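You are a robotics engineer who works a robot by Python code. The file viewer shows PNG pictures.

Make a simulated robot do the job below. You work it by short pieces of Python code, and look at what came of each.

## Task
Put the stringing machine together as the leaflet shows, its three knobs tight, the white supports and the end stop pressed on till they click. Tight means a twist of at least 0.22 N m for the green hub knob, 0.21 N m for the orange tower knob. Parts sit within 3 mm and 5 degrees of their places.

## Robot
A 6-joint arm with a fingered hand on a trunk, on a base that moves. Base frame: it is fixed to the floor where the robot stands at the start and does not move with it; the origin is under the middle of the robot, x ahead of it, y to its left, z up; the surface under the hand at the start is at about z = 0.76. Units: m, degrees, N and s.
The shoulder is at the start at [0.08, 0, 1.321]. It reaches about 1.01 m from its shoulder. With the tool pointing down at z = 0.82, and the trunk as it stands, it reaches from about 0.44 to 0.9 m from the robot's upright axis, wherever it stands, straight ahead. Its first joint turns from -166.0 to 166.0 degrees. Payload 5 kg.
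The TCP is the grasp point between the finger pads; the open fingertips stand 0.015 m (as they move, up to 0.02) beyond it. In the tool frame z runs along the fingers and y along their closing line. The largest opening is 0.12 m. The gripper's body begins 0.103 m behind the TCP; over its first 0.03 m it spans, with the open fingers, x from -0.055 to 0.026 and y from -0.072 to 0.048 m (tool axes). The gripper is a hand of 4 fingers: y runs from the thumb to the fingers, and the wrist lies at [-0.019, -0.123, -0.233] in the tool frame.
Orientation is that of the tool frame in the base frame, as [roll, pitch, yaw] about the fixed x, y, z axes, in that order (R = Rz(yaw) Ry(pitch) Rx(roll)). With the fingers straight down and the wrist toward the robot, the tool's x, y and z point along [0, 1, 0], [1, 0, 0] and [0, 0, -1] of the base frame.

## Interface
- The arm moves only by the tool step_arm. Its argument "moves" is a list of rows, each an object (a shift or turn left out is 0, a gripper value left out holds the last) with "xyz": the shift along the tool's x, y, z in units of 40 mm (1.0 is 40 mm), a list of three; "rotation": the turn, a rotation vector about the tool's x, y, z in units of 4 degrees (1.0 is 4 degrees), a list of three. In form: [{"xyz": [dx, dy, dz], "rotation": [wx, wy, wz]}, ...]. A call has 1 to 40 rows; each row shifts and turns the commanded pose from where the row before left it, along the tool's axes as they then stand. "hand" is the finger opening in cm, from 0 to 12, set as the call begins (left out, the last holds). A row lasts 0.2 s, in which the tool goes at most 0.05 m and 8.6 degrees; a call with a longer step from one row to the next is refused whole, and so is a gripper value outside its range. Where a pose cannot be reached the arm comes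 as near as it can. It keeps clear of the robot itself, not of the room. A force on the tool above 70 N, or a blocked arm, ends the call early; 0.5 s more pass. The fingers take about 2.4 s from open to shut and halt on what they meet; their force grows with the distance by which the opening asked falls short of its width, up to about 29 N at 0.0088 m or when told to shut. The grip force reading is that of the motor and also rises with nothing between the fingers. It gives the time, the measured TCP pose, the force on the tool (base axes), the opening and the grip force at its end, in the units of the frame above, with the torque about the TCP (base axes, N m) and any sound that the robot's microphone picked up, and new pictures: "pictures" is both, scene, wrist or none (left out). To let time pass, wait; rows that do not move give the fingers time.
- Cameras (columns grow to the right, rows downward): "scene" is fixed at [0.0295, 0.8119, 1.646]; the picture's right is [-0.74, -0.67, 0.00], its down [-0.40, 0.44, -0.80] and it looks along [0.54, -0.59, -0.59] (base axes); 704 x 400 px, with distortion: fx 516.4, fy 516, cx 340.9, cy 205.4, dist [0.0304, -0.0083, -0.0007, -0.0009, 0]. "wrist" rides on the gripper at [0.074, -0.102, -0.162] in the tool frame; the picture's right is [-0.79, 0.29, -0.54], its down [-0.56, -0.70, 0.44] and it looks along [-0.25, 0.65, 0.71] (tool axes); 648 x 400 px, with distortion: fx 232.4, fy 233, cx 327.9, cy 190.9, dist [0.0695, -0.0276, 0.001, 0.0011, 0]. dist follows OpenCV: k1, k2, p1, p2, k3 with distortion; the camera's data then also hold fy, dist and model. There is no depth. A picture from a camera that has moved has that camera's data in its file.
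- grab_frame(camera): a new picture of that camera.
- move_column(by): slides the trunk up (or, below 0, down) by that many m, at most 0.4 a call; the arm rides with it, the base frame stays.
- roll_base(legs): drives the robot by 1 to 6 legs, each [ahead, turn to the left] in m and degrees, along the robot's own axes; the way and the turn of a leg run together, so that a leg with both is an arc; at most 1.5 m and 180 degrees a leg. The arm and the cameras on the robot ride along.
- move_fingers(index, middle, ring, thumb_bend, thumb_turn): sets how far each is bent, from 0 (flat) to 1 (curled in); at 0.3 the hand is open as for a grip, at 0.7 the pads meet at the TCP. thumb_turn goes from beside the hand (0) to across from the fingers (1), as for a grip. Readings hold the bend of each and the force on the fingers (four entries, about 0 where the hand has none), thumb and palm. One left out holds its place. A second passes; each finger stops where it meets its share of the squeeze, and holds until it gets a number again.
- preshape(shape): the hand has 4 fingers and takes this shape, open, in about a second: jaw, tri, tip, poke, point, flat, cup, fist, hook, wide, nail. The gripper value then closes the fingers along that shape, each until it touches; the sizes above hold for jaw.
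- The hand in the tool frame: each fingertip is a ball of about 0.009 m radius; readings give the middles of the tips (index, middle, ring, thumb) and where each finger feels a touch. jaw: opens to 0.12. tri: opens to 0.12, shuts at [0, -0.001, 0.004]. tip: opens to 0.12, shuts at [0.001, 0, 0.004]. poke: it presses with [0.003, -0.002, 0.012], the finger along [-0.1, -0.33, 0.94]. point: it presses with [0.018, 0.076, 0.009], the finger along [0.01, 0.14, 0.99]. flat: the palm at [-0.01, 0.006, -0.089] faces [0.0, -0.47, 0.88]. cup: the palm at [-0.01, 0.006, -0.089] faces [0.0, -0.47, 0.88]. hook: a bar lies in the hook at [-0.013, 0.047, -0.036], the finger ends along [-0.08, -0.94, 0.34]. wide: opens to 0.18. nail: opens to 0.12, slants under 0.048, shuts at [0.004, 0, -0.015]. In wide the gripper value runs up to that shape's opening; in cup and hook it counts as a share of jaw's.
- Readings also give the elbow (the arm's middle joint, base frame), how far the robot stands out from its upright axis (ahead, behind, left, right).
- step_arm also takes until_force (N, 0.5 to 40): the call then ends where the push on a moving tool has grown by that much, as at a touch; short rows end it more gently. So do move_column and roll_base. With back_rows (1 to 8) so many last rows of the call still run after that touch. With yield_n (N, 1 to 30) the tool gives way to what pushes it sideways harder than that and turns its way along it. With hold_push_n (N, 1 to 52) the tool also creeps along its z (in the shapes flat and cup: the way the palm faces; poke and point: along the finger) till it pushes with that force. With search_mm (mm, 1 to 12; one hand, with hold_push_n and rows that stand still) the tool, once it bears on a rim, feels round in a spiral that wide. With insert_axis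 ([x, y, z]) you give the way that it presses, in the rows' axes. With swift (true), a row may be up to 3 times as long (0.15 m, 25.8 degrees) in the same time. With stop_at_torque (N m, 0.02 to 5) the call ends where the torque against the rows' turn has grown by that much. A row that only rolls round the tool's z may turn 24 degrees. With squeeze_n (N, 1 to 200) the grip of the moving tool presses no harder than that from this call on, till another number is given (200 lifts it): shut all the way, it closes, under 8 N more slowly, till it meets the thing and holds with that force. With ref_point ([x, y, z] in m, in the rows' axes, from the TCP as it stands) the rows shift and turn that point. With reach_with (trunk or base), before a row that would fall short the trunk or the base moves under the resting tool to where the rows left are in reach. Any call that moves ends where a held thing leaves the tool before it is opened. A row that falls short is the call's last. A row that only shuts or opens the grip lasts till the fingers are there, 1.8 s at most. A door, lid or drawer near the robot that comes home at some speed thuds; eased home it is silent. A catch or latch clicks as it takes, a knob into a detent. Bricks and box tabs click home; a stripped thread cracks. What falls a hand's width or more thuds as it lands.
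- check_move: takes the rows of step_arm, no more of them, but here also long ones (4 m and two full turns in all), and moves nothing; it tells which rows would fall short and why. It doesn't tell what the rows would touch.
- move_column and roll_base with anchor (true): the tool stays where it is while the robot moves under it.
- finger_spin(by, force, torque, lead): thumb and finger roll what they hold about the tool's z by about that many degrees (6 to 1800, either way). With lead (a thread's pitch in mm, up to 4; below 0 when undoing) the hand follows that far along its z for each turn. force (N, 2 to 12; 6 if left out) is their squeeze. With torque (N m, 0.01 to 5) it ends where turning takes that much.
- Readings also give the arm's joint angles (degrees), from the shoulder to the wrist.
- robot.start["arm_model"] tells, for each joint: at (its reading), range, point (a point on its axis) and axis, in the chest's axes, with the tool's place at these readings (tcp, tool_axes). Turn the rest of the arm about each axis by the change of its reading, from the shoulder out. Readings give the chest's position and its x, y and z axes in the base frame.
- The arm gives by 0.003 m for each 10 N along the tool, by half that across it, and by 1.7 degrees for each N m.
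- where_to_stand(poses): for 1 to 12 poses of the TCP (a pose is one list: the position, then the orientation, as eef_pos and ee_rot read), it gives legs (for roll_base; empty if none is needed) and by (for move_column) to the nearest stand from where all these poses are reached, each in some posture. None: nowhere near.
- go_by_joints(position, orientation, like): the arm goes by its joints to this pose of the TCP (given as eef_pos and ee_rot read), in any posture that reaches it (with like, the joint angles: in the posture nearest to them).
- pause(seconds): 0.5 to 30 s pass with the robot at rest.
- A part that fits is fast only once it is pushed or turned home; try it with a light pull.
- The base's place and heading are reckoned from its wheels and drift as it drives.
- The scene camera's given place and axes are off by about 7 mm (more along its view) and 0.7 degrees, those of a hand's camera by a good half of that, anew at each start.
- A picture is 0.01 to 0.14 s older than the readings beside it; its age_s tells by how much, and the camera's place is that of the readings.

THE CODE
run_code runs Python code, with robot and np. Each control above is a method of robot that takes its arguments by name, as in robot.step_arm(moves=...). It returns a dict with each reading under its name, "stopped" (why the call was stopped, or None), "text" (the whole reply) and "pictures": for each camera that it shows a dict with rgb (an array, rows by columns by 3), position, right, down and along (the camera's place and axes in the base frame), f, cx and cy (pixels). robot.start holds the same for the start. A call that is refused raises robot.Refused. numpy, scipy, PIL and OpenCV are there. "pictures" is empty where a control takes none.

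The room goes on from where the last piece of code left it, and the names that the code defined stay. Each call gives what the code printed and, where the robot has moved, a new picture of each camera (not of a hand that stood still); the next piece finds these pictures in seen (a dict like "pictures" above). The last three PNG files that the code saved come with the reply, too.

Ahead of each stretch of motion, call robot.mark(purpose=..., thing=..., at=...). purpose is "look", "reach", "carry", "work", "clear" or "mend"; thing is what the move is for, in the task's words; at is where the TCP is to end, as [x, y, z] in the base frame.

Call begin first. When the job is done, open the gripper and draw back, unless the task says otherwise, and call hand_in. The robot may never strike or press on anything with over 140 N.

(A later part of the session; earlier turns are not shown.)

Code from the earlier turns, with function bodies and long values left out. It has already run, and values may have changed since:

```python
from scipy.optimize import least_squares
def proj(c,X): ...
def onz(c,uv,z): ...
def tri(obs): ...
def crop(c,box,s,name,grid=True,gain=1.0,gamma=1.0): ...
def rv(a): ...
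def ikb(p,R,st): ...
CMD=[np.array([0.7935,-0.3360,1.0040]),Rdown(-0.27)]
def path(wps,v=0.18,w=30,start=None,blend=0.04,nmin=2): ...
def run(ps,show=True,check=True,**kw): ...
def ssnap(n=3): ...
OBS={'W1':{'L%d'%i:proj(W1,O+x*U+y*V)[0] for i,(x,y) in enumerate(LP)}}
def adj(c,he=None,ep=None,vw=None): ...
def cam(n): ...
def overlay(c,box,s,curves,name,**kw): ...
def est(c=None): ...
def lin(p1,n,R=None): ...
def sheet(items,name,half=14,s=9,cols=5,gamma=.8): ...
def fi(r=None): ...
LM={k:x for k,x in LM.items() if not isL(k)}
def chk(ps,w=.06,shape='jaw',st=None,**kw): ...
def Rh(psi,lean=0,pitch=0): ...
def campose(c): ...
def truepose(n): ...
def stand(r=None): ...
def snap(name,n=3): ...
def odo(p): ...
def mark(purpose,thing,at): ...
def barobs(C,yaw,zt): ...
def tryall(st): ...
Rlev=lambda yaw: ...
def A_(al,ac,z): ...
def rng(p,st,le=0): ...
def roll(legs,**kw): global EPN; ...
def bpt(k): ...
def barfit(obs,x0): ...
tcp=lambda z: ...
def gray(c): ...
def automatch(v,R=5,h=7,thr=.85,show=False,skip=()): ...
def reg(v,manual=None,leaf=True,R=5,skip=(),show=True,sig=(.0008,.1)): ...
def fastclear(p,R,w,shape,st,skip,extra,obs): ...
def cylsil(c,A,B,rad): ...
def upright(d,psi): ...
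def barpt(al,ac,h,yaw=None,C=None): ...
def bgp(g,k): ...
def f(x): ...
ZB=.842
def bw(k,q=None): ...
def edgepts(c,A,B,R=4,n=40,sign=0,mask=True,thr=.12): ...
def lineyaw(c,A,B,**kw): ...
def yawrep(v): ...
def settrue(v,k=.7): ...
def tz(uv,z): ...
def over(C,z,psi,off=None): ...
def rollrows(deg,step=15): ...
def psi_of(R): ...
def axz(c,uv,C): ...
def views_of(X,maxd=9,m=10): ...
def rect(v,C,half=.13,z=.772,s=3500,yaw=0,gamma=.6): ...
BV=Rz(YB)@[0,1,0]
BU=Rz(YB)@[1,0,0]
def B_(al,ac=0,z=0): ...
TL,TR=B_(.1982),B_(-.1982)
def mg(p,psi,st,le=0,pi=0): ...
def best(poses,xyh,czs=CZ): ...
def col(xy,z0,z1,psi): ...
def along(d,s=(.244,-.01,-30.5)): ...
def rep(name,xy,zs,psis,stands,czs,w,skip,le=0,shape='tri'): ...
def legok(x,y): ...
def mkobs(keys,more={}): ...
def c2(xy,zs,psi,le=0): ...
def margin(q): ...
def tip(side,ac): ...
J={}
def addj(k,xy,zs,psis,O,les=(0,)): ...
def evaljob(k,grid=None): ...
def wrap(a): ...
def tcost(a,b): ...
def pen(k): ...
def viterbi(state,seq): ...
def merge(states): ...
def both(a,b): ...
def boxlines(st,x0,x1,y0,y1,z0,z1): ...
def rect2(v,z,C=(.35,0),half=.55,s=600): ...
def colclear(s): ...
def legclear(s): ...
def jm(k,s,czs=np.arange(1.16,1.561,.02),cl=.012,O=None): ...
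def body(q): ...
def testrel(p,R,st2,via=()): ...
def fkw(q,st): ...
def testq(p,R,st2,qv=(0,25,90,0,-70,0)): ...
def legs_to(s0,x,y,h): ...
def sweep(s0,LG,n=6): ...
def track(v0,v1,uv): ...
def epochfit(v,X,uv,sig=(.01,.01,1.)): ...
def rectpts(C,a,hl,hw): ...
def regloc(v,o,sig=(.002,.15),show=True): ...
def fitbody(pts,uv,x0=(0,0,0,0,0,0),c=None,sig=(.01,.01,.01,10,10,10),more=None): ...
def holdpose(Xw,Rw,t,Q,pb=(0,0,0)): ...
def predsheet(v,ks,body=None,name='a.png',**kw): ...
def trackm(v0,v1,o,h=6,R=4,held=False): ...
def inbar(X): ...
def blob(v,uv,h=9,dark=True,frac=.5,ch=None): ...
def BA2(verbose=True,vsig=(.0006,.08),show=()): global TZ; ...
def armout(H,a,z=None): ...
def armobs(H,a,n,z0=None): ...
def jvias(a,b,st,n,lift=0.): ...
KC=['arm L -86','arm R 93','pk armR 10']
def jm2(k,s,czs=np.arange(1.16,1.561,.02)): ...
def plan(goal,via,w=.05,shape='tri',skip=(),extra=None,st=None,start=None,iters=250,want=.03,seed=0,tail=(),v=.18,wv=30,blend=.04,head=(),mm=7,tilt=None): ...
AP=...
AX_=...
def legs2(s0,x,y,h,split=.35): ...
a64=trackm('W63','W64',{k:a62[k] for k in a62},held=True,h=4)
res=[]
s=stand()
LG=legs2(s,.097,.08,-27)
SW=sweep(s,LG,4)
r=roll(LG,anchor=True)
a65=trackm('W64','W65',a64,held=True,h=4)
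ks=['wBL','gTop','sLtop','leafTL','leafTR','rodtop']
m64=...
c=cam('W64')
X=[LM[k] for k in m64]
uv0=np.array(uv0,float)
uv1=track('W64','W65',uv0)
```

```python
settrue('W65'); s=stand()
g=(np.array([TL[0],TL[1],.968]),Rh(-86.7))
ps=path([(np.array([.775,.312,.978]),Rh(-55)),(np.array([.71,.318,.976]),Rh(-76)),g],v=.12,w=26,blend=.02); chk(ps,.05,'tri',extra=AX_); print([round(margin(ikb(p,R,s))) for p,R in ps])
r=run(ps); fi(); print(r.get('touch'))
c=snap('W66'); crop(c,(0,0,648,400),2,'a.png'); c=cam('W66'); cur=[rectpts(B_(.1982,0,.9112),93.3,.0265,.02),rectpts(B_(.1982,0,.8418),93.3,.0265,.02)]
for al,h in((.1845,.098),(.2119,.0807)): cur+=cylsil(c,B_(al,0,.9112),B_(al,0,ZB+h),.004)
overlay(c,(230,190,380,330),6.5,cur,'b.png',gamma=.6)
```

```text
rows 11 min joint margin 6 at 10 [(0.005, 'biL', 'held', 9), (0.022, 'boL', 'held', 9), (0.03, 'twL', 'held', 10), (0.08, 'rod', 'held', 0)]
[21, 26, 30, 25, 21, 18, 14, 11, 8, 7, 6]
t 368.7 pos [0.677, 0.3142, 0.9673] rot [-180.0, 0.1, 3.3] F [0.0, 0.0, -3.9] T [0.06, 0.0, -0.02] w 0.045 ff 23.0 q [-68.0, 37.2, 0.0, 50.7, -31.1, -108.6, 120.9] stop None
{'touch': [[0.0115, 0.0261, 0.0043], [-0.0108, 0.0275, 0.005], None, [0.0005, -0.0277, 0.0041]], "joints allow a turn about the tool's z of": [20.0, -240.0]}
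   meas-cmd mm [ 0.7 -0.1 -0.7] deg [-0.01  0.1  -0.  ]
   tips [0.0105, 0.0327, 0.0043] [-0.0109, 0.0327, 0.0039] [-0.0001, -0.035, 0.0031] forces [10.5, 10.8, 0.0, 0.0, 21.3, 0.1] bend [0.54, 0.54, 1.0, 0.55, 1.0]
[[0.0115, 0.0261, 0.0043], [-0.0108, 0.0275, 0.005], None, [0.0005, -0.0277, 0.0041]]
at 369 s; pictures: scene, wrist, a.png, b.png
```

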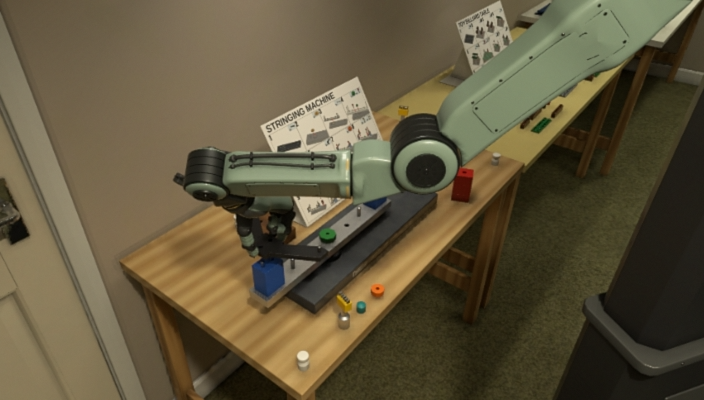

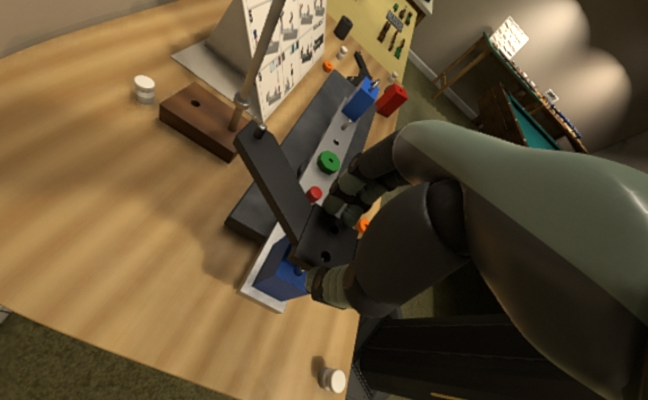

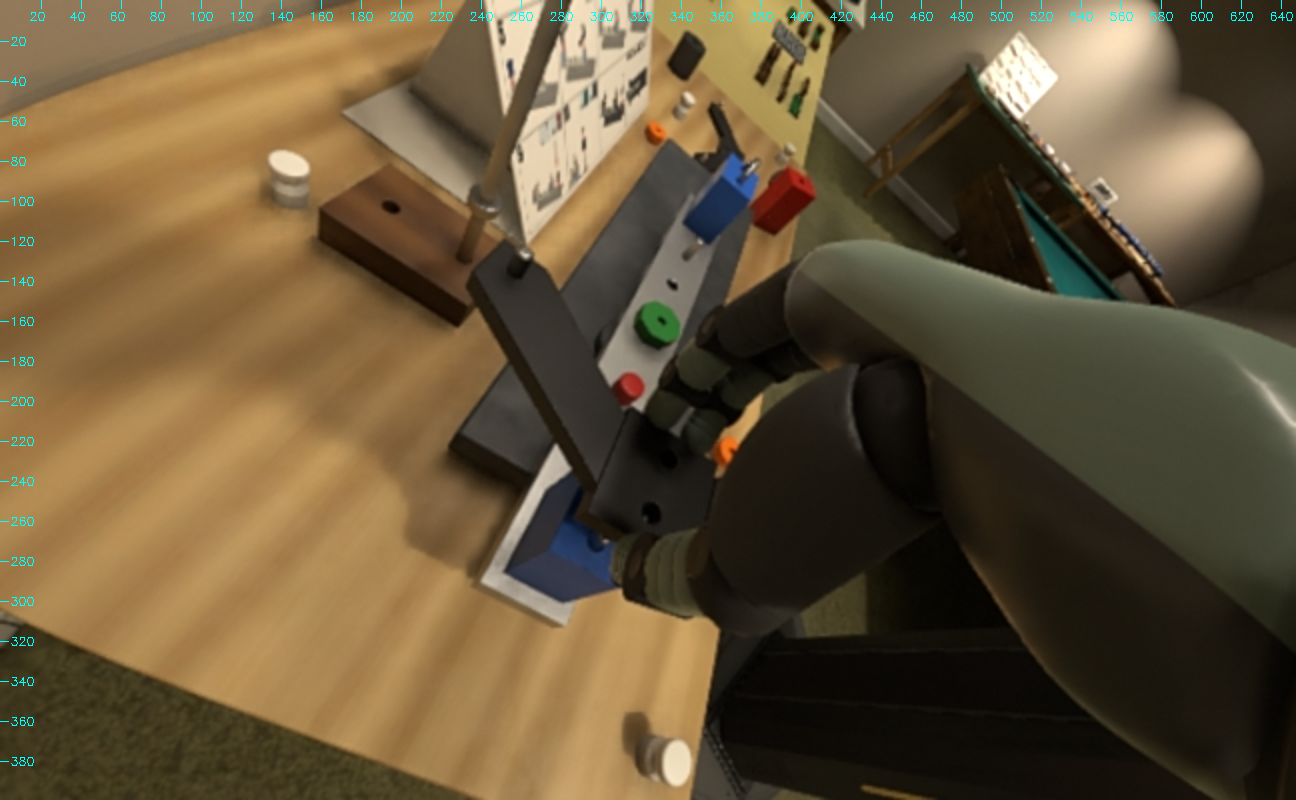

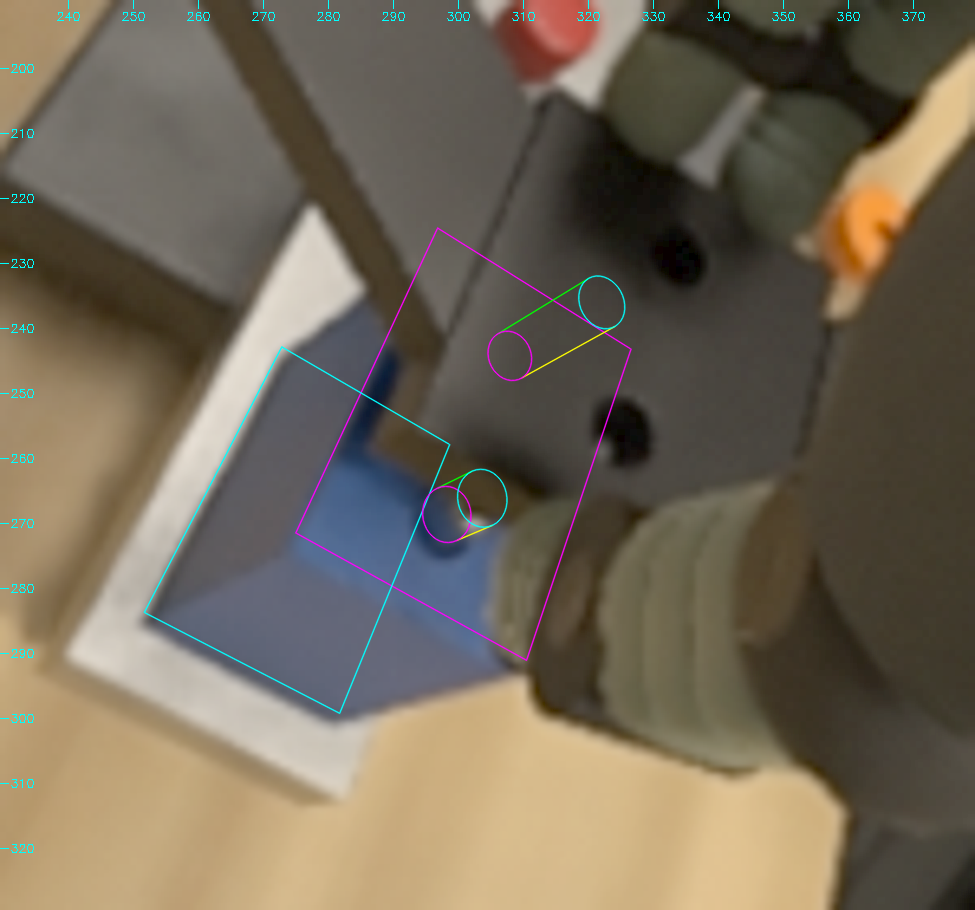

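```python
LM.update({'twLt':B_(.1982+.0265,.0199,.9112),'twLb':B_(.1982+.0265,.0199,.8418),'twLb2':B_(.1982+.0265,-.0199,.8418),'twLb3':B_(.1982-.0265,.0199,.8418),'twLh':B_(.2117,0,.9112),'bcBL':B_(.2345,.0278,.8418)})
AP.update({'c2b':(.026,-.0265,.012),'t2b':(.1115,.039,.012)})
g66={'twLt':(274.3,274.3),'twLb':(251,285.5),'twLb2':(281.5,301),'twLb3':(272.5,244.5),'twLh':(297.8,271),'bcBL':(239.5,290),'bcFL':(283,310.5),'gTop':blob('W66',(330.3,160),4,ch=1),'wBL':blob('W66',(144,82),13,False,frac=.35)}
a66={'hi':(333.8,228.8),'ho':(325.3,256),'pin':(262,127),'c1':(314.5,203.5),'c2':(294,255),'c2b':(287,259),'t1':(251,120),'t2':(236,136.5),'t2b':(233,142.5)}
sheet([('W66',k,uv) for k,uv in {**g66,**a66}.items()],'a.png',half=11,s=9.5,cols=6,gamma=.5)
```

```text
at 369 s; pictures: a.png
```

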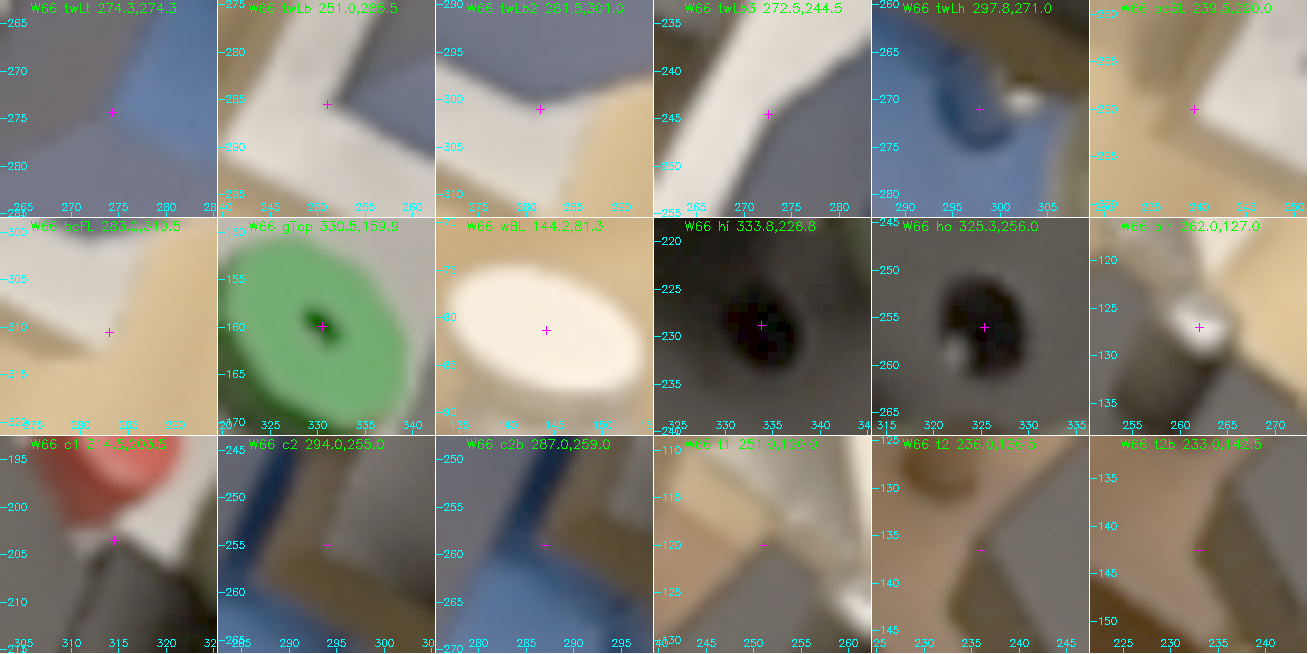

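```python
g66.update({'twLb':(251.5,285.3),'twLb2':(281.5,300.5),'twLb3':(272.7,244.3),'bcFL':(283.2,311)})
a66={'hi':(333.8,229.5),'ho':(325.0,256.1),'pin':(261.3,127.2),'c1':(314.3,203.3),'c2':(293.5,255.3),'c2b':(286.5,259),'t1':(251.5,120),'t2':(235.7,136.3),'t2b':(232.6,142.5)}
regloc('W66',g66); p,R=truepose('W66'); print(p,est()[0],CMD[0])
AP['t2']=(.1115,.038,0); AP['t2b']=(.1115,.038,.012)
t,Q=fitbody([AP[k] for k in a66],list(a66.values()),more=lambda x:[(x[1]+.0003)/.0005])
for nm,pb in(('inner',(0,.0135,.012)),('outer',(0,-.0135,.012)),('tip+',(.1,.052,0)),('tip-',(-.1,.052,0))): print(nm,inbar(p+R@(t+Q@np.array(pb))).round(4))
```

```text
regloc W66 [ 0.6 -3.7  0.7] [0.47 0.06 0.02] {'twLt': [0.0, -0.5], 'twLb': [-0.2, -0.2], 'twLb2': [-0.2, 0.1], 'twLb3': [-0.0, -0.4], 'twLh': [-0.0, -0.5], 'bcBL': [0.6, 0.9], 'bcFL': [0.3, 1.6], 'gTop': [-0.0, 0.6], 'wBL': [-0.1, 0.0]}
[0.6756 0.3163 0.9664] [0.6752 0.3188 0.9668] [0.6746 0.3189 0.968 ]
t mm [-0.1 -0.5  5.6] +- [0.2 0.3 0.6] rot [ 1.3  2.5 -0.9] +- [0.6 0.4 0.2] res [[-0.6, -0.2], [0.1, 0.2], [0.1, -0.2], [0.4, -0.5], [0.0, -0.0], [-0.2, 0.0], [-0.0, -0.4], [0.7, -0.6], [-0.5, 1.5]]
inner [0.1831 0.0014 0.9484]
outer [0.21   0.001  0.9492]
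tip+ [0.1457 0.1014 0.9634]
tip- [ 0.1427 -0.0984  0.9549]
at 369 s; pictures: none, as the robot has not moved
```

```python
def relmove(v,goal):
    "command the step from this view's true pose to the goal"
    p,R=truepose(v); CMD[0],CMD[1]=p,R; return goal
CMD[0],CMD[1]=truepose('W66')
Rw=Rh(-86.7); Rw=rv(np.radians([.3,0,0]))@Rw
g=holdpose(B_(.1981,0,.9445),Rw,t,Q,(0,0,.012)); print(g[0]-CMD[0],margin(ikb(*g,stand())))
r=run(lin(g[0],3,g[1])); fi()
c=snap('W67'); g67=trackm('W66','W67',g66,h=5); regloc('W67',g67); p,R=truepose('W67')
a67=trackm('W66','W67',a66,held=True,h=4); print({k:(v-a66[k]).round(1).tolist() for k,v in a67.items()})
for nm,pb in(('inner',(0,.0135,.012)),('outer',(0,-.0135,.012)),('tip+',(.1,.052,0)),('tip-',(-.1,.052,0))): print(nm,inbar(p+R@(t+Q@np.array(pb))).round(4))
sheet([('W67',k,uv) for k,uv in {**g67,**a67}.items()],'a.png',half=11,s=9.5,cols=6,gamma=.5)
```

```text
[-0.0006  0.002  -0.0043] 7.144626402880675
t 369.8 pos [0.6769, 0.3149, 0.9641] rot [178.5, 2.3, 2.2] F [0.3, 0.4, -2.8] T [0.03, 0.03, -0.01] w 0.045 ff 23.1 q [-68.1, 40.7, 0.0, 43.0, -30.4, -107.9, 122.6] stop None
{'touch': [[0.0106, 0.0266, 0.0051], [-0.0112, 0.027, 0.0052], None, [0.0003, -0.0273, 0.0035]], "joints allow a turn about the tool's z of": [10.0, -230.0]}
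   meas-cmd mm [0.2 1.2 2. ] deg [-0.45 -0.19 -0.14]
   tips [0.0105, 0.0327, 0.0043] [-0.0109, 0.0327, 0.0039] [-0.0001, -0.035, 0.0031] forces [10.4, 10.9, 0.0, 0.0, 21.5, 0.0] bend [0.54, 0.54, 1.0, 0.55, 1.0]
regloc W67 [-0.1 -1.7 -0.8] [0.33 0.09 0.09] {'twLb': [-0.0, -0.6], 'twLb2': [-0.2, 0.0], 'twLb3': [-0.1, -0.5], 'twLh': [-0.1, -1.3], 'bcBL': [0.8, 0.4], 'bcFL': [0.3, 1.6], 'gTop': [-0.0, 0.9], 'wBL': [-0.1, 0.1]}
{'hi': [0.0, 0.0], 'ho': [-0.2, -0.8], 'pin': [0.2, -0.0], 'c2': [0.5, -1.0], 'c2b': [-0.8, 0.5], 't1': [-0.2, 0.5], 't2': [0.0, 0.0], 't2b': [0.0, -0.2]}
inner [ 0.1844 -0.0005  0.945 ]
outer [ 0.2114 -0.0005  0.9451]
tip+ [0.1459 0.0995 0.9573]
tip- [ 0.1459 -0.1005  0.9566]
at 370 s; pictures: scene, wrist, a.png
```

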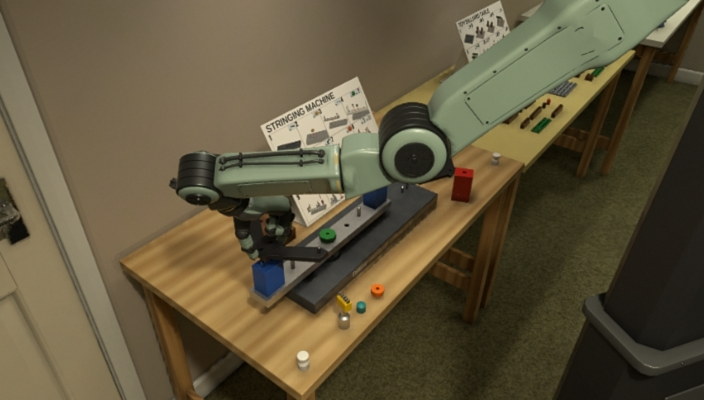

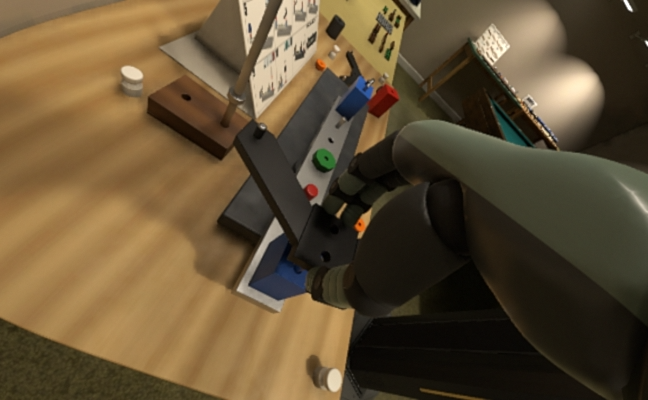

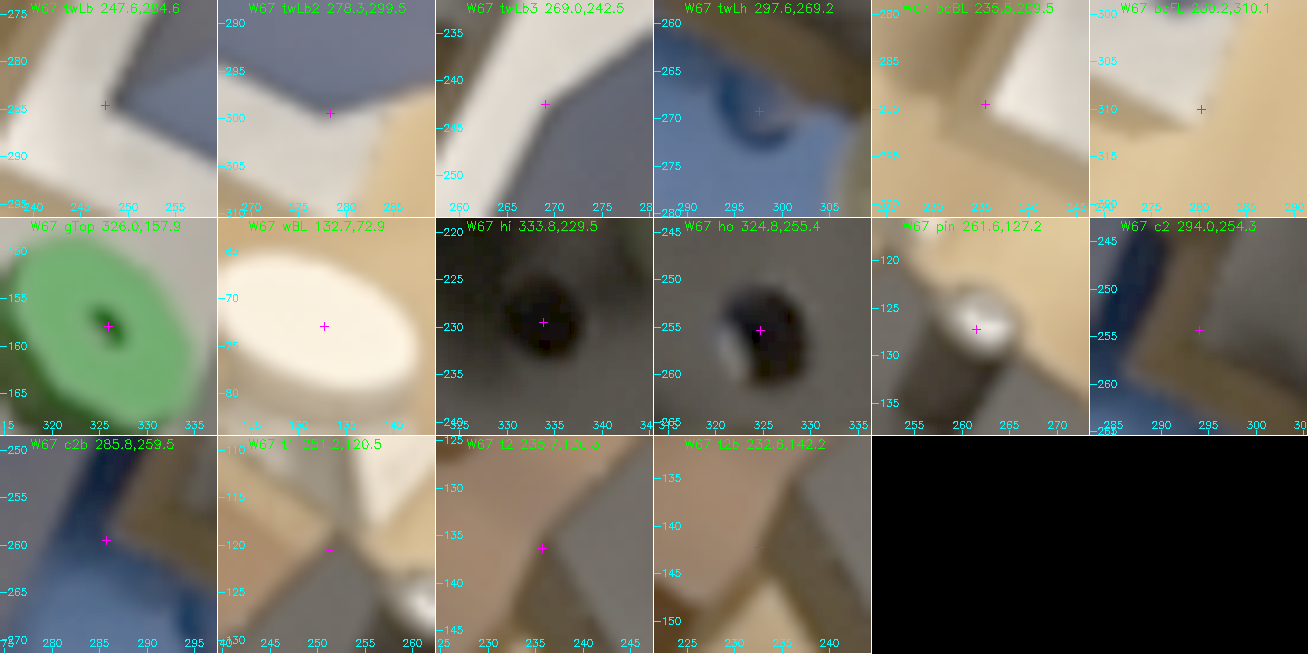

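```python
p0=CMD[0].copy(); p1=p0+.0004*BU+.0002*BV
ps=[(p1+[0,0,-.036*k/11],CMD[1]) for k in range(1,12)]
r=run(ps,until_force=3.5); fi(); print(r.get('touch'),est()[0], est()[0]-p0)
c=snap('W68'); crop(c,(220,110,400,310),4.6,'b.png',gamma=.5)
```

```text
t 371.1 pos [0.6767, 0.3166, 0.9565] rot [178.5, 2.3, 2.2] F [-0.9, 0.4, -3.3] T [0.08, -0.02, -0.02] w 0.0449 ff 22.9 q [-68.1, 41.3, 0.0, 40.6, -30.1, -106.4, 123.6] stop stopped in row 4: the force on the tool changed by as much as was asked; the commanded pose now lies on the row's line, as far along as the tool got
{'touch': [[0.011, 0.0262, 0.0057], [-0.0107, 0.0273, 0.0047], None, [-0.0004, -0.0281, 0.004]], "joints allow a turn about the tool's z of": [10.0, -220.0], 'stopped in row 4': "the force on the tool changed by as much as was asked; the commanded pose now lies on the row's line, as far along as the tool got"}
   tips [0.0105, 0.0327, 0.0043] [-0.0109, 0.0327, 0.0039] [-0.0001, -0.035, 0.0031] forces [10.7, 10.8, 0.1, 0.0, 21.7, 0.0] bend [0.54, 0.54, 1.0, 0.55, 1.0]
[[0.011, 0.0262, 0.0057], [-0.0107, 0.0273, 0.0047], None, [-0.0004, -0.0281, 0.004]] [0.6746 0.3209 0.9564] [-0.0004  0.0026 -0.0057]
at 371 s; pictures: scene, wrist, b.png
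```

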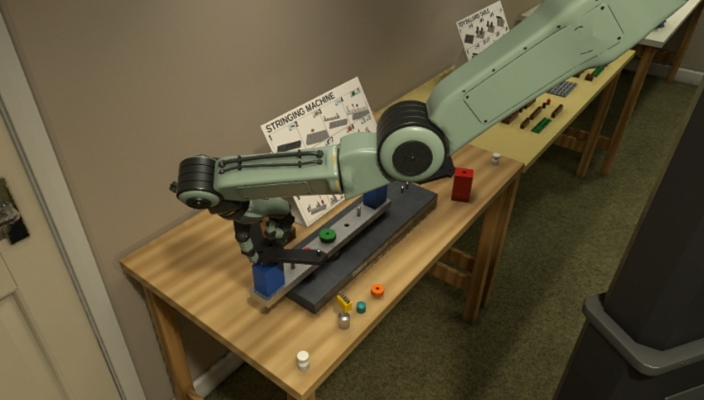

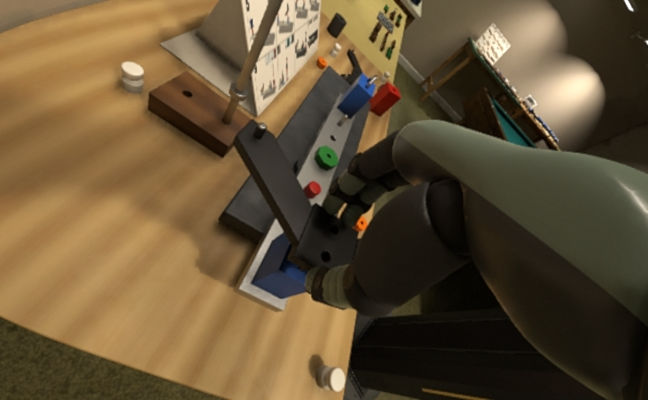

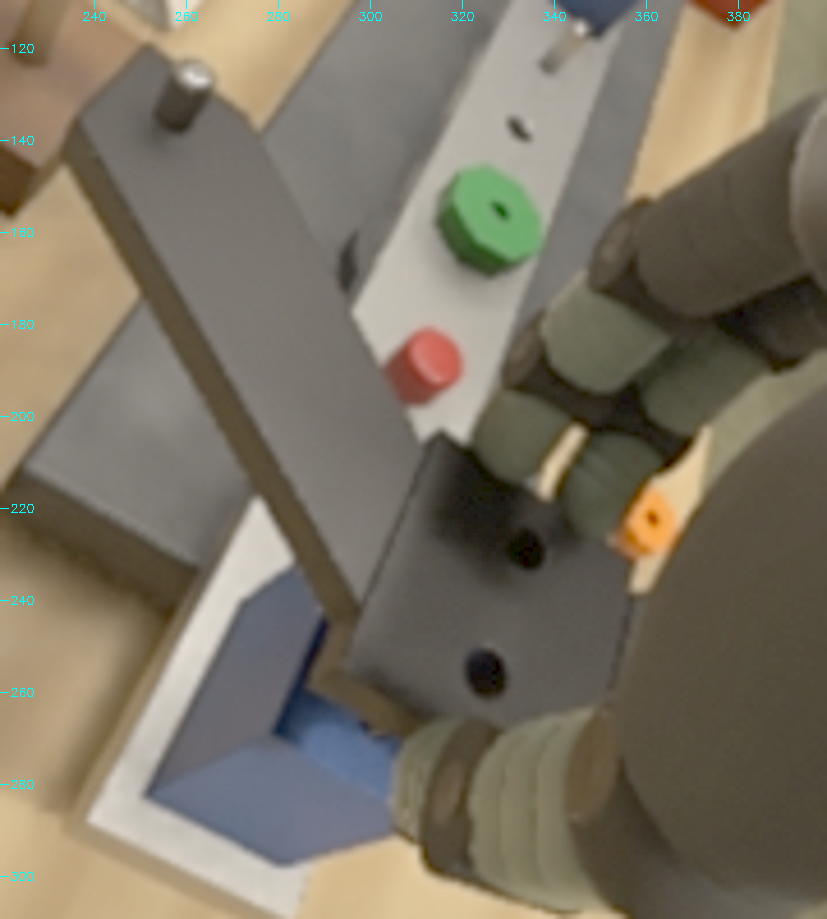

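```python
g68=trackm('W66','W68',g66,h=5); g68.pop('twLh',None); g68['twLt']=(279.3,269.3)
a68=trackm('W66','W68',a66,held=True,h=4)
sheet([('W68',k,uv) for k,uv in {**g68,**a68}.items()],'a.png',half=11,s=9.5,cols=6,gamma=.5)
regloc('W68',g68); p,R=truepose('W68')
for nm,pb in(('inner',(0,.0135,.012)),('outer',(0,-.0135,.012)),('tip+',(.1,.052,0)),('tip-',(-.1,.052,0))): print(nm,inbar(p+R@(t+Q@np.array(pb))).round(4))
s_=ssnap(); crop(s_,(240,225,320,295),12,'b.png',gamma=.6)
```

```text
regloc W68 [ 0.6 -1.9 -1.4] [0.19 0.14 0.01] {'twLb': [-0.1, -0.5], 'twLb2': [0.1, 0.1], 'twLb3': [-0.2, -0.6], 'bcBL': [1.2, 0.6], 'bcFL': [0.4, 1.7], 'gTop': [-0.2, 0.5], 'wBL': [0.0, 0.0], 'twLt': [-0.7, -0.8]}
inner [ 0.1855 -0.0004  0.9371]
outer [ 0.2125 -0.0003  0.9371]
tip+ [0.1467 0.0995 0.9492]
tip- [ 0.1472 -0.1005  0.949 ]
at 371 s; pictures: a.png, b.png
```

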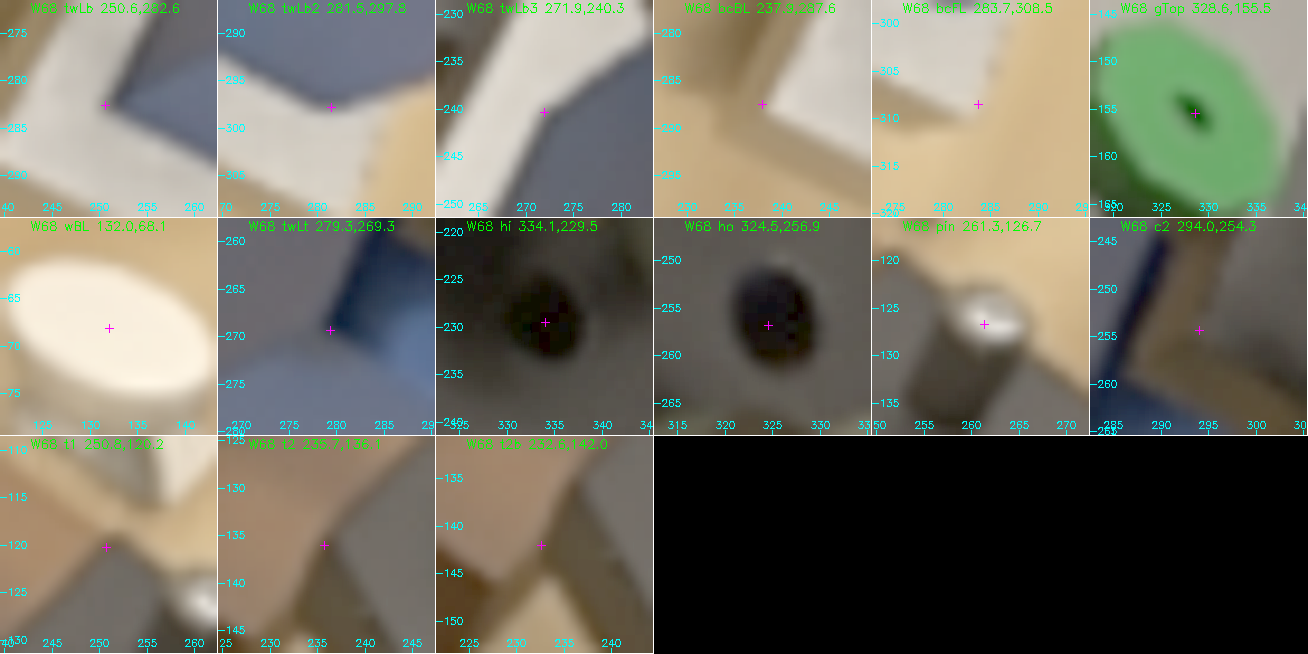

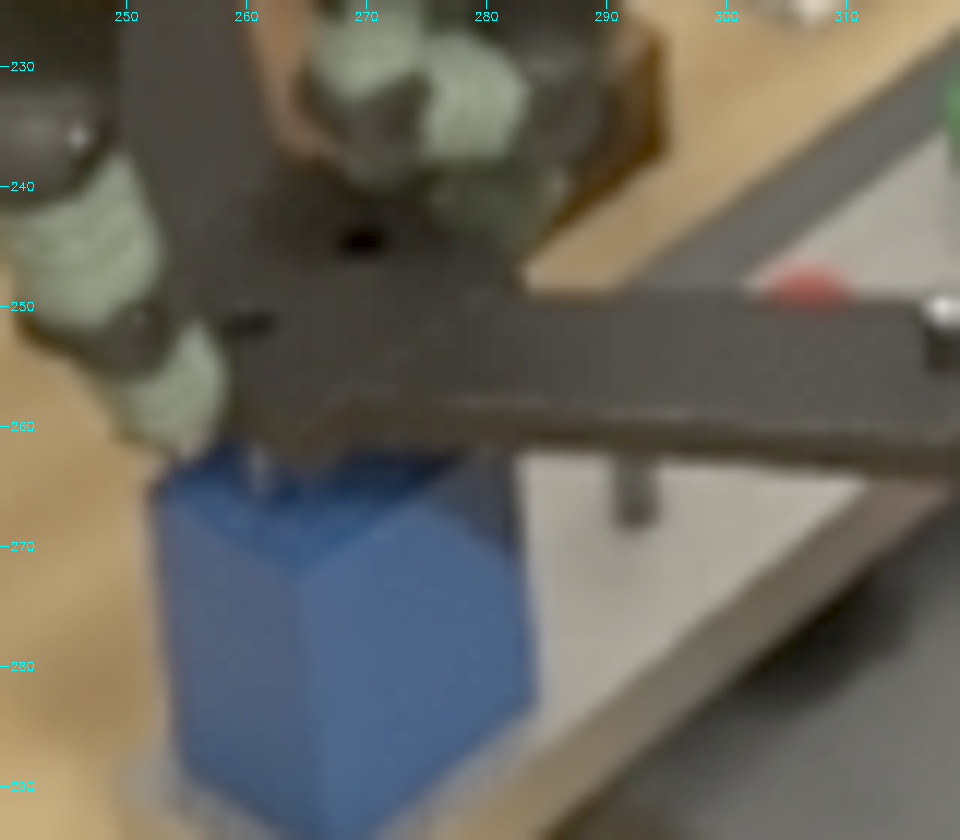

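```python
def scene_reg(s_,o,sig=(.003,.05)):
    base=cam(s_); X=np.array([LM[k] if isinstance(k,str) else k for k,_ in o]); uv=np.array([u for _,u in o],float)
    f=lambda x:np.r_[((proj(adj(base,None,None,x),X)-uv)/.35).ravel(),x/np.r_[[sig[0]]*3,[np.radians(sig[1])]*3]]
    r=least_squares(f,np.zeros(6),x_scale=.001); c=adj(base,None,None,r.x); print('scene corr',(r.x[:3]*1e3).round(1),(proj(c,X)-uv).round(1).tolist()); return c
s_=ssnap(6); cs=cam(s_)
TWc=[B_(.1982+a*.0265,b*.0199,z) for z in(.9112,.8418) for a,b in((1,1),(1,-1),(-1,-1))]
sheet([(s_,'c%d'%i,proj(cs,X)[0]) for i,X in enumerate(TWc)]+[(s_,'hi',blob(s_,(269.7,244.5),4)),(s_,'ho',blob(s_,(260.3,251.5),4)),(s_,'bcFL',proj(cs,LM['bcFL'])[0]),(s_,'bcBL',proj(cs,LM['bcBL'])[0])],'a.png',half=9,s=13,cols=5,gamma=.5)
```

```text
at 371 s; pictures: a.png
```

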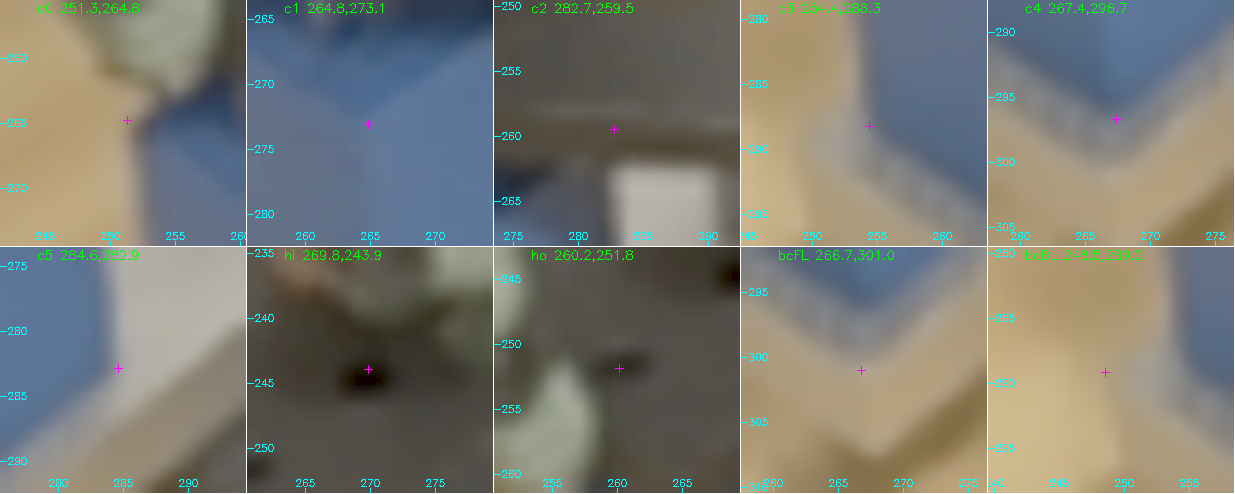

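```python
cs2=scene_reg(s_,[(TWc[0],(251.5,265.2)),(TWc[1],(264.6,272.7)),(TWc[3],(254.4,288.3)),(TWc[4],(267.3,296.3)),(TWc[5],(284.3,283))])
for k,uv,uw in(('hi',(269.6,244.6),(334.0,229.5)),('ho',(260.3,251.5),(324.9,256.0))):
    X,e=tri([(cs2,uv),(cam('W68'),uw)]); print(k,inbar(X).round(4),e,'scene only z=.952',inbar(onz(cs2,uv,.952)).round(4),'wrist only',inbar(onz(cam('W68'),uw,.952)).round(4))
```

```text
scene corr [-0.8  0.4  0.7] [[-0.2, -0.5], [0.1, 0.4], [-0.1, -0.1], [0.0, 0.3], [0.2, -0.2]]
hi [0.1866 0.0001 0.9517] [array([-0.1,  0.1]), array([ 0.2, -0.3])] scene only z=.952 [ 0.1865 -0.0001  0.952 ] wrist only [0.1872 0.0004 0.952 ]
ho [0.2129 0.0006 0.9505] [array([-0.1,  0.1]), array([ 0.1, -0.2])] scene only z=.952 [ 0.2137 -0.0006  0.952 ] wrist only [0.2139 0.0015 0.952 ]
at 371 s; pictures: none, as the robot has not moved
```

```python
CMD[0],CMD[1]=est(); p0=CMD[0].copy(); p1=p0-.0018*BV-.0002*BU
ps=[(p1+[0,0,.001],CMD[1]),(p1+[0,0,.001],CMD[1])]+[(p1+[0,0,-.031*k/11],CMD[1]) for k in range(1,12)]
r=run(ps,until_force=4); fi(); print(r.get('touch'),est()[0], est()[0]-p0)
c=snap('W69'); crop(c,(220,110,400,310),4.6,'b.png',gamma=.5)
```

```text
t 373.6 pos [0.6763, 0.3137, 0.9394] rot [178.5, 2.3, 2.2] F [0.2, 0.6, -2.5] T [0.1, -0.04, 0.02] w 0.0451 ff 24.8 q [-68.0, 42.1, 0.0, 36.1, -29.7, -103.1, 125.4] stop stopped in row 10: the force on the tool changed by as much as was asked; the commanded pose now lies on the row's line, as far along as the tool got
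{'touch': [[0.0108, 0.0271, 0.0043], [-0.011, 0.0261, 0.0048], None, [-0.0003, -0.0265, 0.0047]], "joints allow a turn about the tool's z of": [0.0, -220.0], 'stopped in row 10': "the force on the tool changed by as much as was asked; the commanded pose now lies on the row's line, as far along as the tool got"}
   tips [0.0105, 0.0327, 0.0043] [-0.0109, 0.0327, 0.0039] [0.0012, -0.034, 0.0031] forces [11.8, 11.6, 0.0, 0.0, 23.6, 0.0] bend [0.54, 0.54, 1.0, 0.55, 1.0]
[[0.0108, 0.0271, 0.0043], [-0.011, 0.0261, 0.0048], None, [-0.0003, -0.0265, 0.0047]] [0.6743 0.3183 0.9393] [-0.0003 -0.0026 -0.0171]
at 374 s; pictures: scene, wrist, b.png
```

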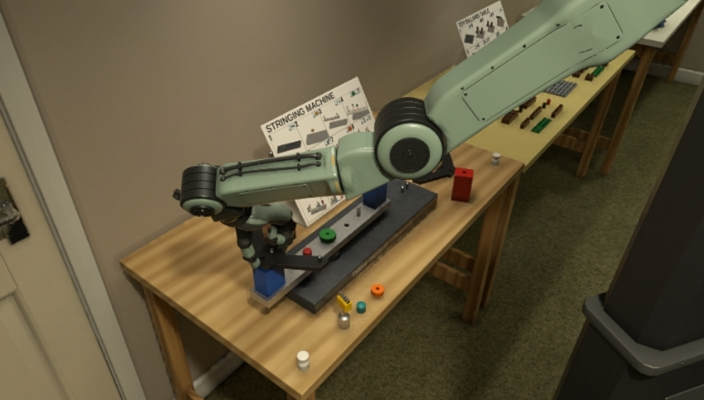

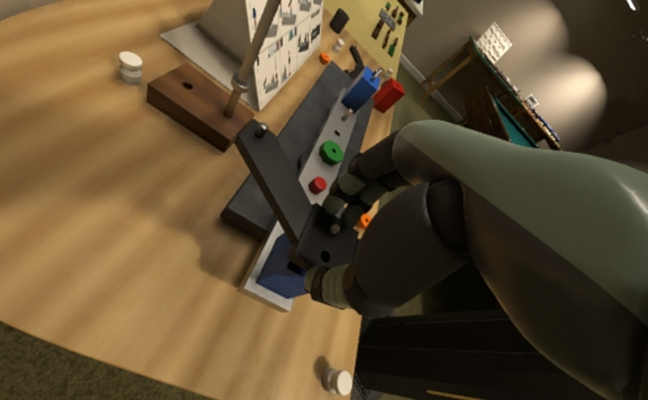

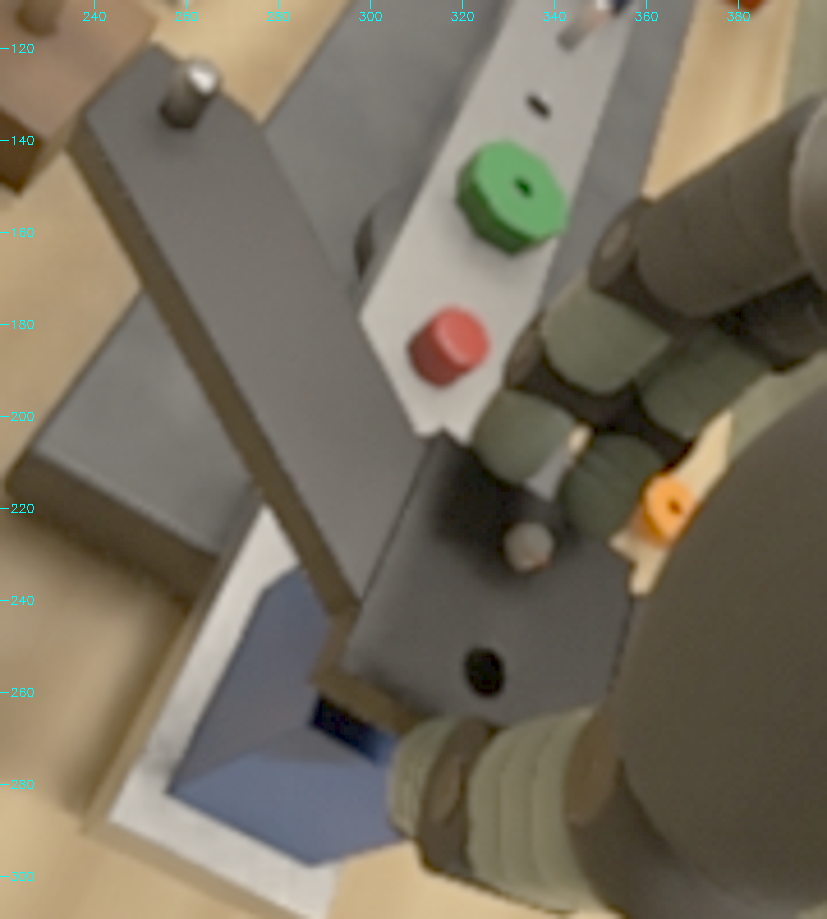

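```python
g69=trackm('W68','W69',{k:g68[k] for k in g68},h=5); g69['twLb']=(256,281.8); g69['twLt']=(291,264.5) if 0 else None; g69.pop('twLt')
regloc('W69',g69); s2=ssnap(6); cs3=dict(cs2); cs3['rgb']=s2['rgb']
p,R=truepose('W69'); W=lambda pb:p+R@(t+Q@np.array(pb))
sheet([('W69',k,uv) for k,uv in g69.items()]+[(s2,k,proj(cs3,W(pb))[0]) for k,pb in(('hi',AP['hi']),('ho',AP['ho']),('pinF',(-.1001,.0518,-.0117)),('pinB',AP['pin']))]+[('W69',k,a66[k]) for k in('hi','ho','pin')],'a.png',half=10,s=12,cols=5,gamma=.5)
crop(s2,(235,225,335,300),10,'b.png',gamma=.6)
```

```text
regloc W69 [ 0.2 -1.1 -1.3] [0.09 0.06 0.01] {'twLb': [-0.9, -0.8], 'twLb2': [-0.4, -0.2], 'twLb3': [0.0, -0.8], 'bcBL': [0.7, 0.1], 'bcFL': [0.3, 1.2], 'gTop': [0.3, 0.9], 'wBL': [-0.2, 0.2]}
at 374 s; pictures: a.png, b.png
```

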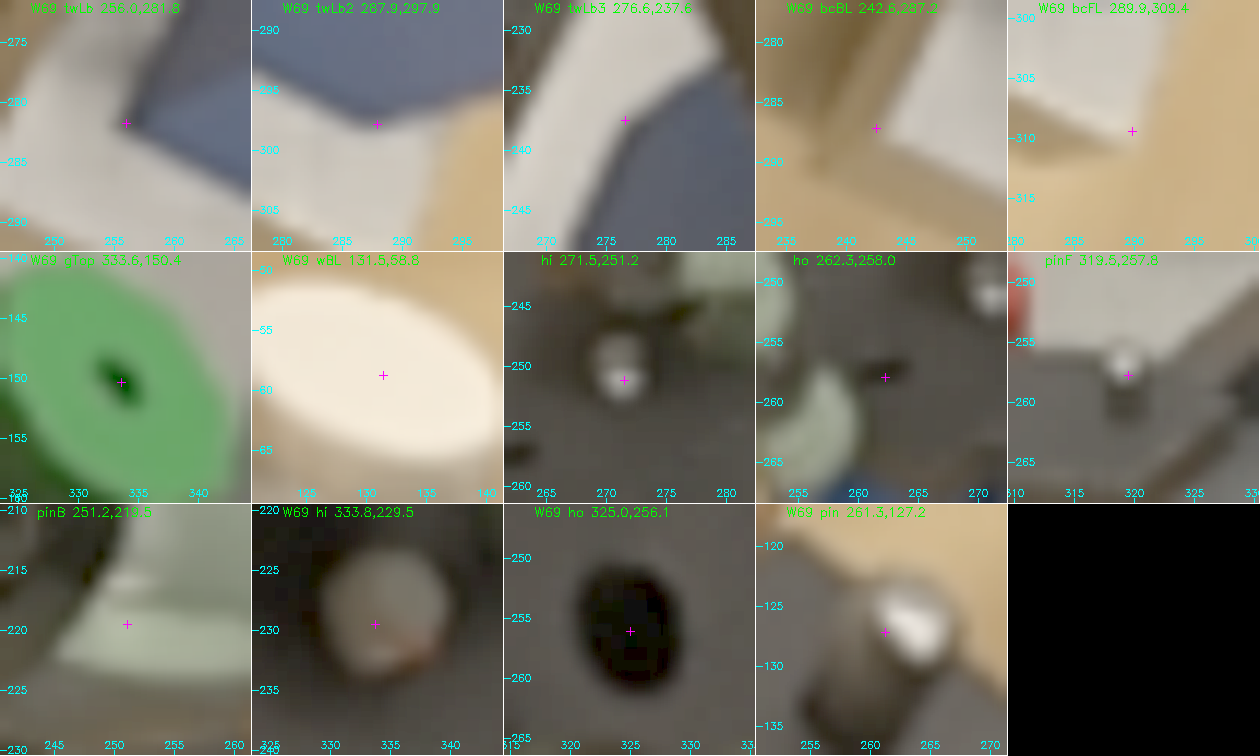

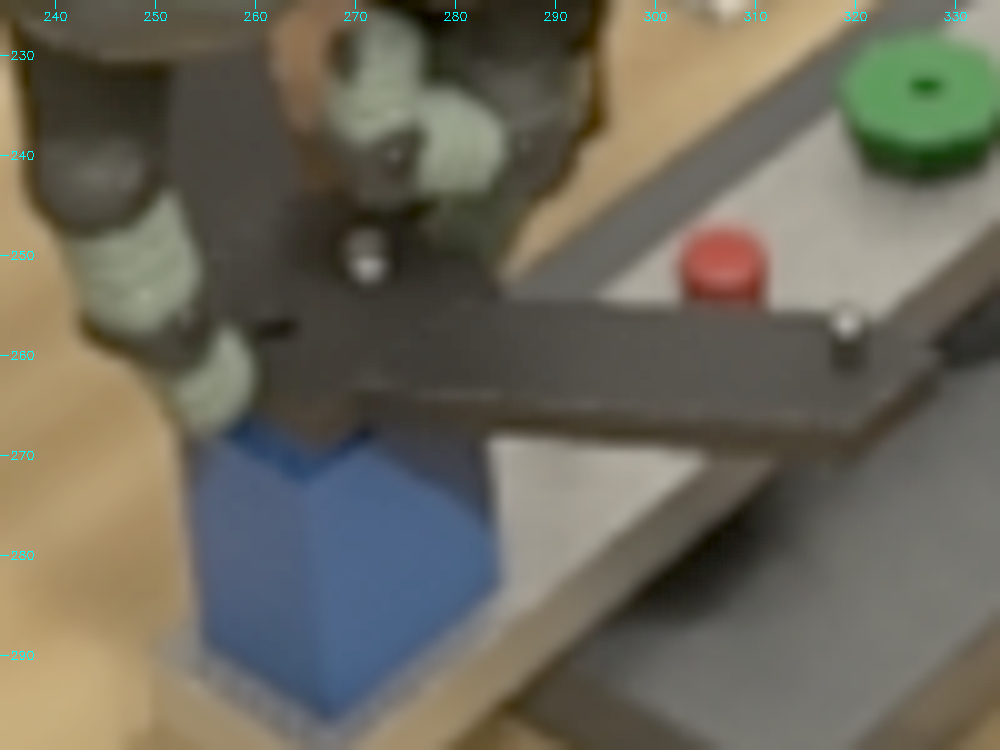

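```python
g69.update({'twLb':(255.8,281.8),'bcBL':(243.2,287.8),'bcFL':(289.7,310.8)}); regloc('W69',g69); c=cam('W69')
X,e=tri([(cs3,(262.0,257.3)),(c,(325.0,256.0))]); print('ho',inbar(X).round(4),e)
X,e=tri([(cs3,(271.0,249.2)),(c,(334.5,228.0))]); print('stud top',inbar(X).round(4),e)
for z in(.9455,.947): print(z,'pinF',inbar(onz(cs3,(319.1,256.2),z)).round(4),'pinB',inbar(onz(c,(262.8,126.3),z)).round(4))
a69={**a66,'ho':(325,256),'pin':(262.8,126.3),'t1':(253,118.5),'t2':(237.2,135.3),'c1':(315.3,202.7),'c2':(294.3,254.5),'c2b':(287.3,258.5)}; a69.pop('hi'); a69.pop('t2b')
t2,Q2=fitbody([AP[k] for k in a69],list(a69.values()),more=lambda x:[(x[1]+.0003)/.0005,(x[2]-.0042)/.0006]); p,R=truepose('W69')
for nm,pb in(('inner',(0,.0135,.012)),('outer',(0,-.0135,.012)),('tip+',(.1,.052,0)),('tip-',(-.1,.052,0))): print(nm,inbar(p+R@(t2+Q2@np.array(pb))).round(4))
```

```text
regloc W69 [ 0.6 -1.4 -1.3] [ 0.1   0.09 -0.01] {'twLb': [-0.6, -0.5], 'twLb2': [-0.3, 0.2], 'twLb3': [0.1, -0.5], 'bcBL': [0.1, -0.2], 'bcFL': [0.6, 0.2], 'gTop': [0.3, 1.1], 'wBL': [-0.3, 0.3]}
ho [0.2106 0.0001 0.9333] [array([-0.1,  0.1]), array([ 0.1, -0.2])]
stud top [0.1837 0.0006 0.9365] [array([-0.1,  0.2]), array([ 0.4, -0.5])]
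0.9455 pinF [ 0.1438 -0.0986  0.9455] pinB [0.1446 0.0988 0.9455]
0.947 pinF [ 0.145  -0.0997  0.947 ] pinB [0.1462 0.0987 0.947 ]
t mm [-0.3 -0.3  5. ] +- [0.2 0.3 0.5] rot [ 1.2  2.6 -0.6] +- [0.7 0.4 0.2] res [[0.7, 0.0], [-0.2, -0.0], [0.2, -0.3], [-0.2, 0.2], [-0.5, -0.0], [-0.3, 0.4], [0.4, -0.4]]
inner [ 0.1832 -0.0008  0.921 ]
outer [ 0.2102 -0.0006  0.9209]
tip+ [0.1442 0.0989 0.9335]
tip- [ 0.1453 -0.1011  0.9327]
at 374 s; pictures: none, as the robot has not moved
```

```python
CMD[0],CMD[1]=est(); p0=CMD[0].copy(); p1=p0+.0006*BV+.0003*BU
ps=[(p1+[0,0,-.0135*k/9],CMD[1]) for k in range(1,10)]
r=run(ps,until_force=8); fi(); print(r.get('touch'),est()[0], est()[0]-p0)
c=snap('W70'); crop(c,(220,110,400,310),4.6,'b.png',gamma=.5); s2=ssnap(6); crop(s2,(235,225,335,300),10,'a.png',gamma=.6)
```

```text
t 375.6 pos [0.6776, 0.3161, 0.9283] rot [178.6, 2.2, 2.2] F [0.2, -1.0, 2.0] T [0.16, -0.05, -0.05] w 0.0451 ff 25.1 q [-68.0, 44.3, 0.0, 29.7, -29.2, -99.4, 127.6] stop None
{'touch': [[0.011, 0.0267, 0.0046], [-0.0111, 0.0272, 0.0049], None, [-0.0004, -0.0272, 0.0046]], "joints allow a turn about the tool's z of": [0.0, -210.0]}
   meas-cmd mm [1.3 1.8 2.5] deg [ 0.13 -0.07 -0.07]
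   tips [0.0105, 0.0327, 0.0043] [-0.0109, 0.0327, 0.0039] [-0.0006, -0.0341, 0.0029] forces [12.2, 12.1, 0.0, 0.0, 23.8, 0.0] bend [0.54, 0.54, 1.0, 0.55, 1.0]
[[0.011, 0.0267, 0.0046], [-0.0111, 0.0272, 0.0049], None, [-0.0004, -0.0272, 0.0046]] [0.6755 0.3205 0.9277] [ 0.0012  0.0022 -0.0116]
at 376 s; pictures: scene, wrist, b.png, a.png
```

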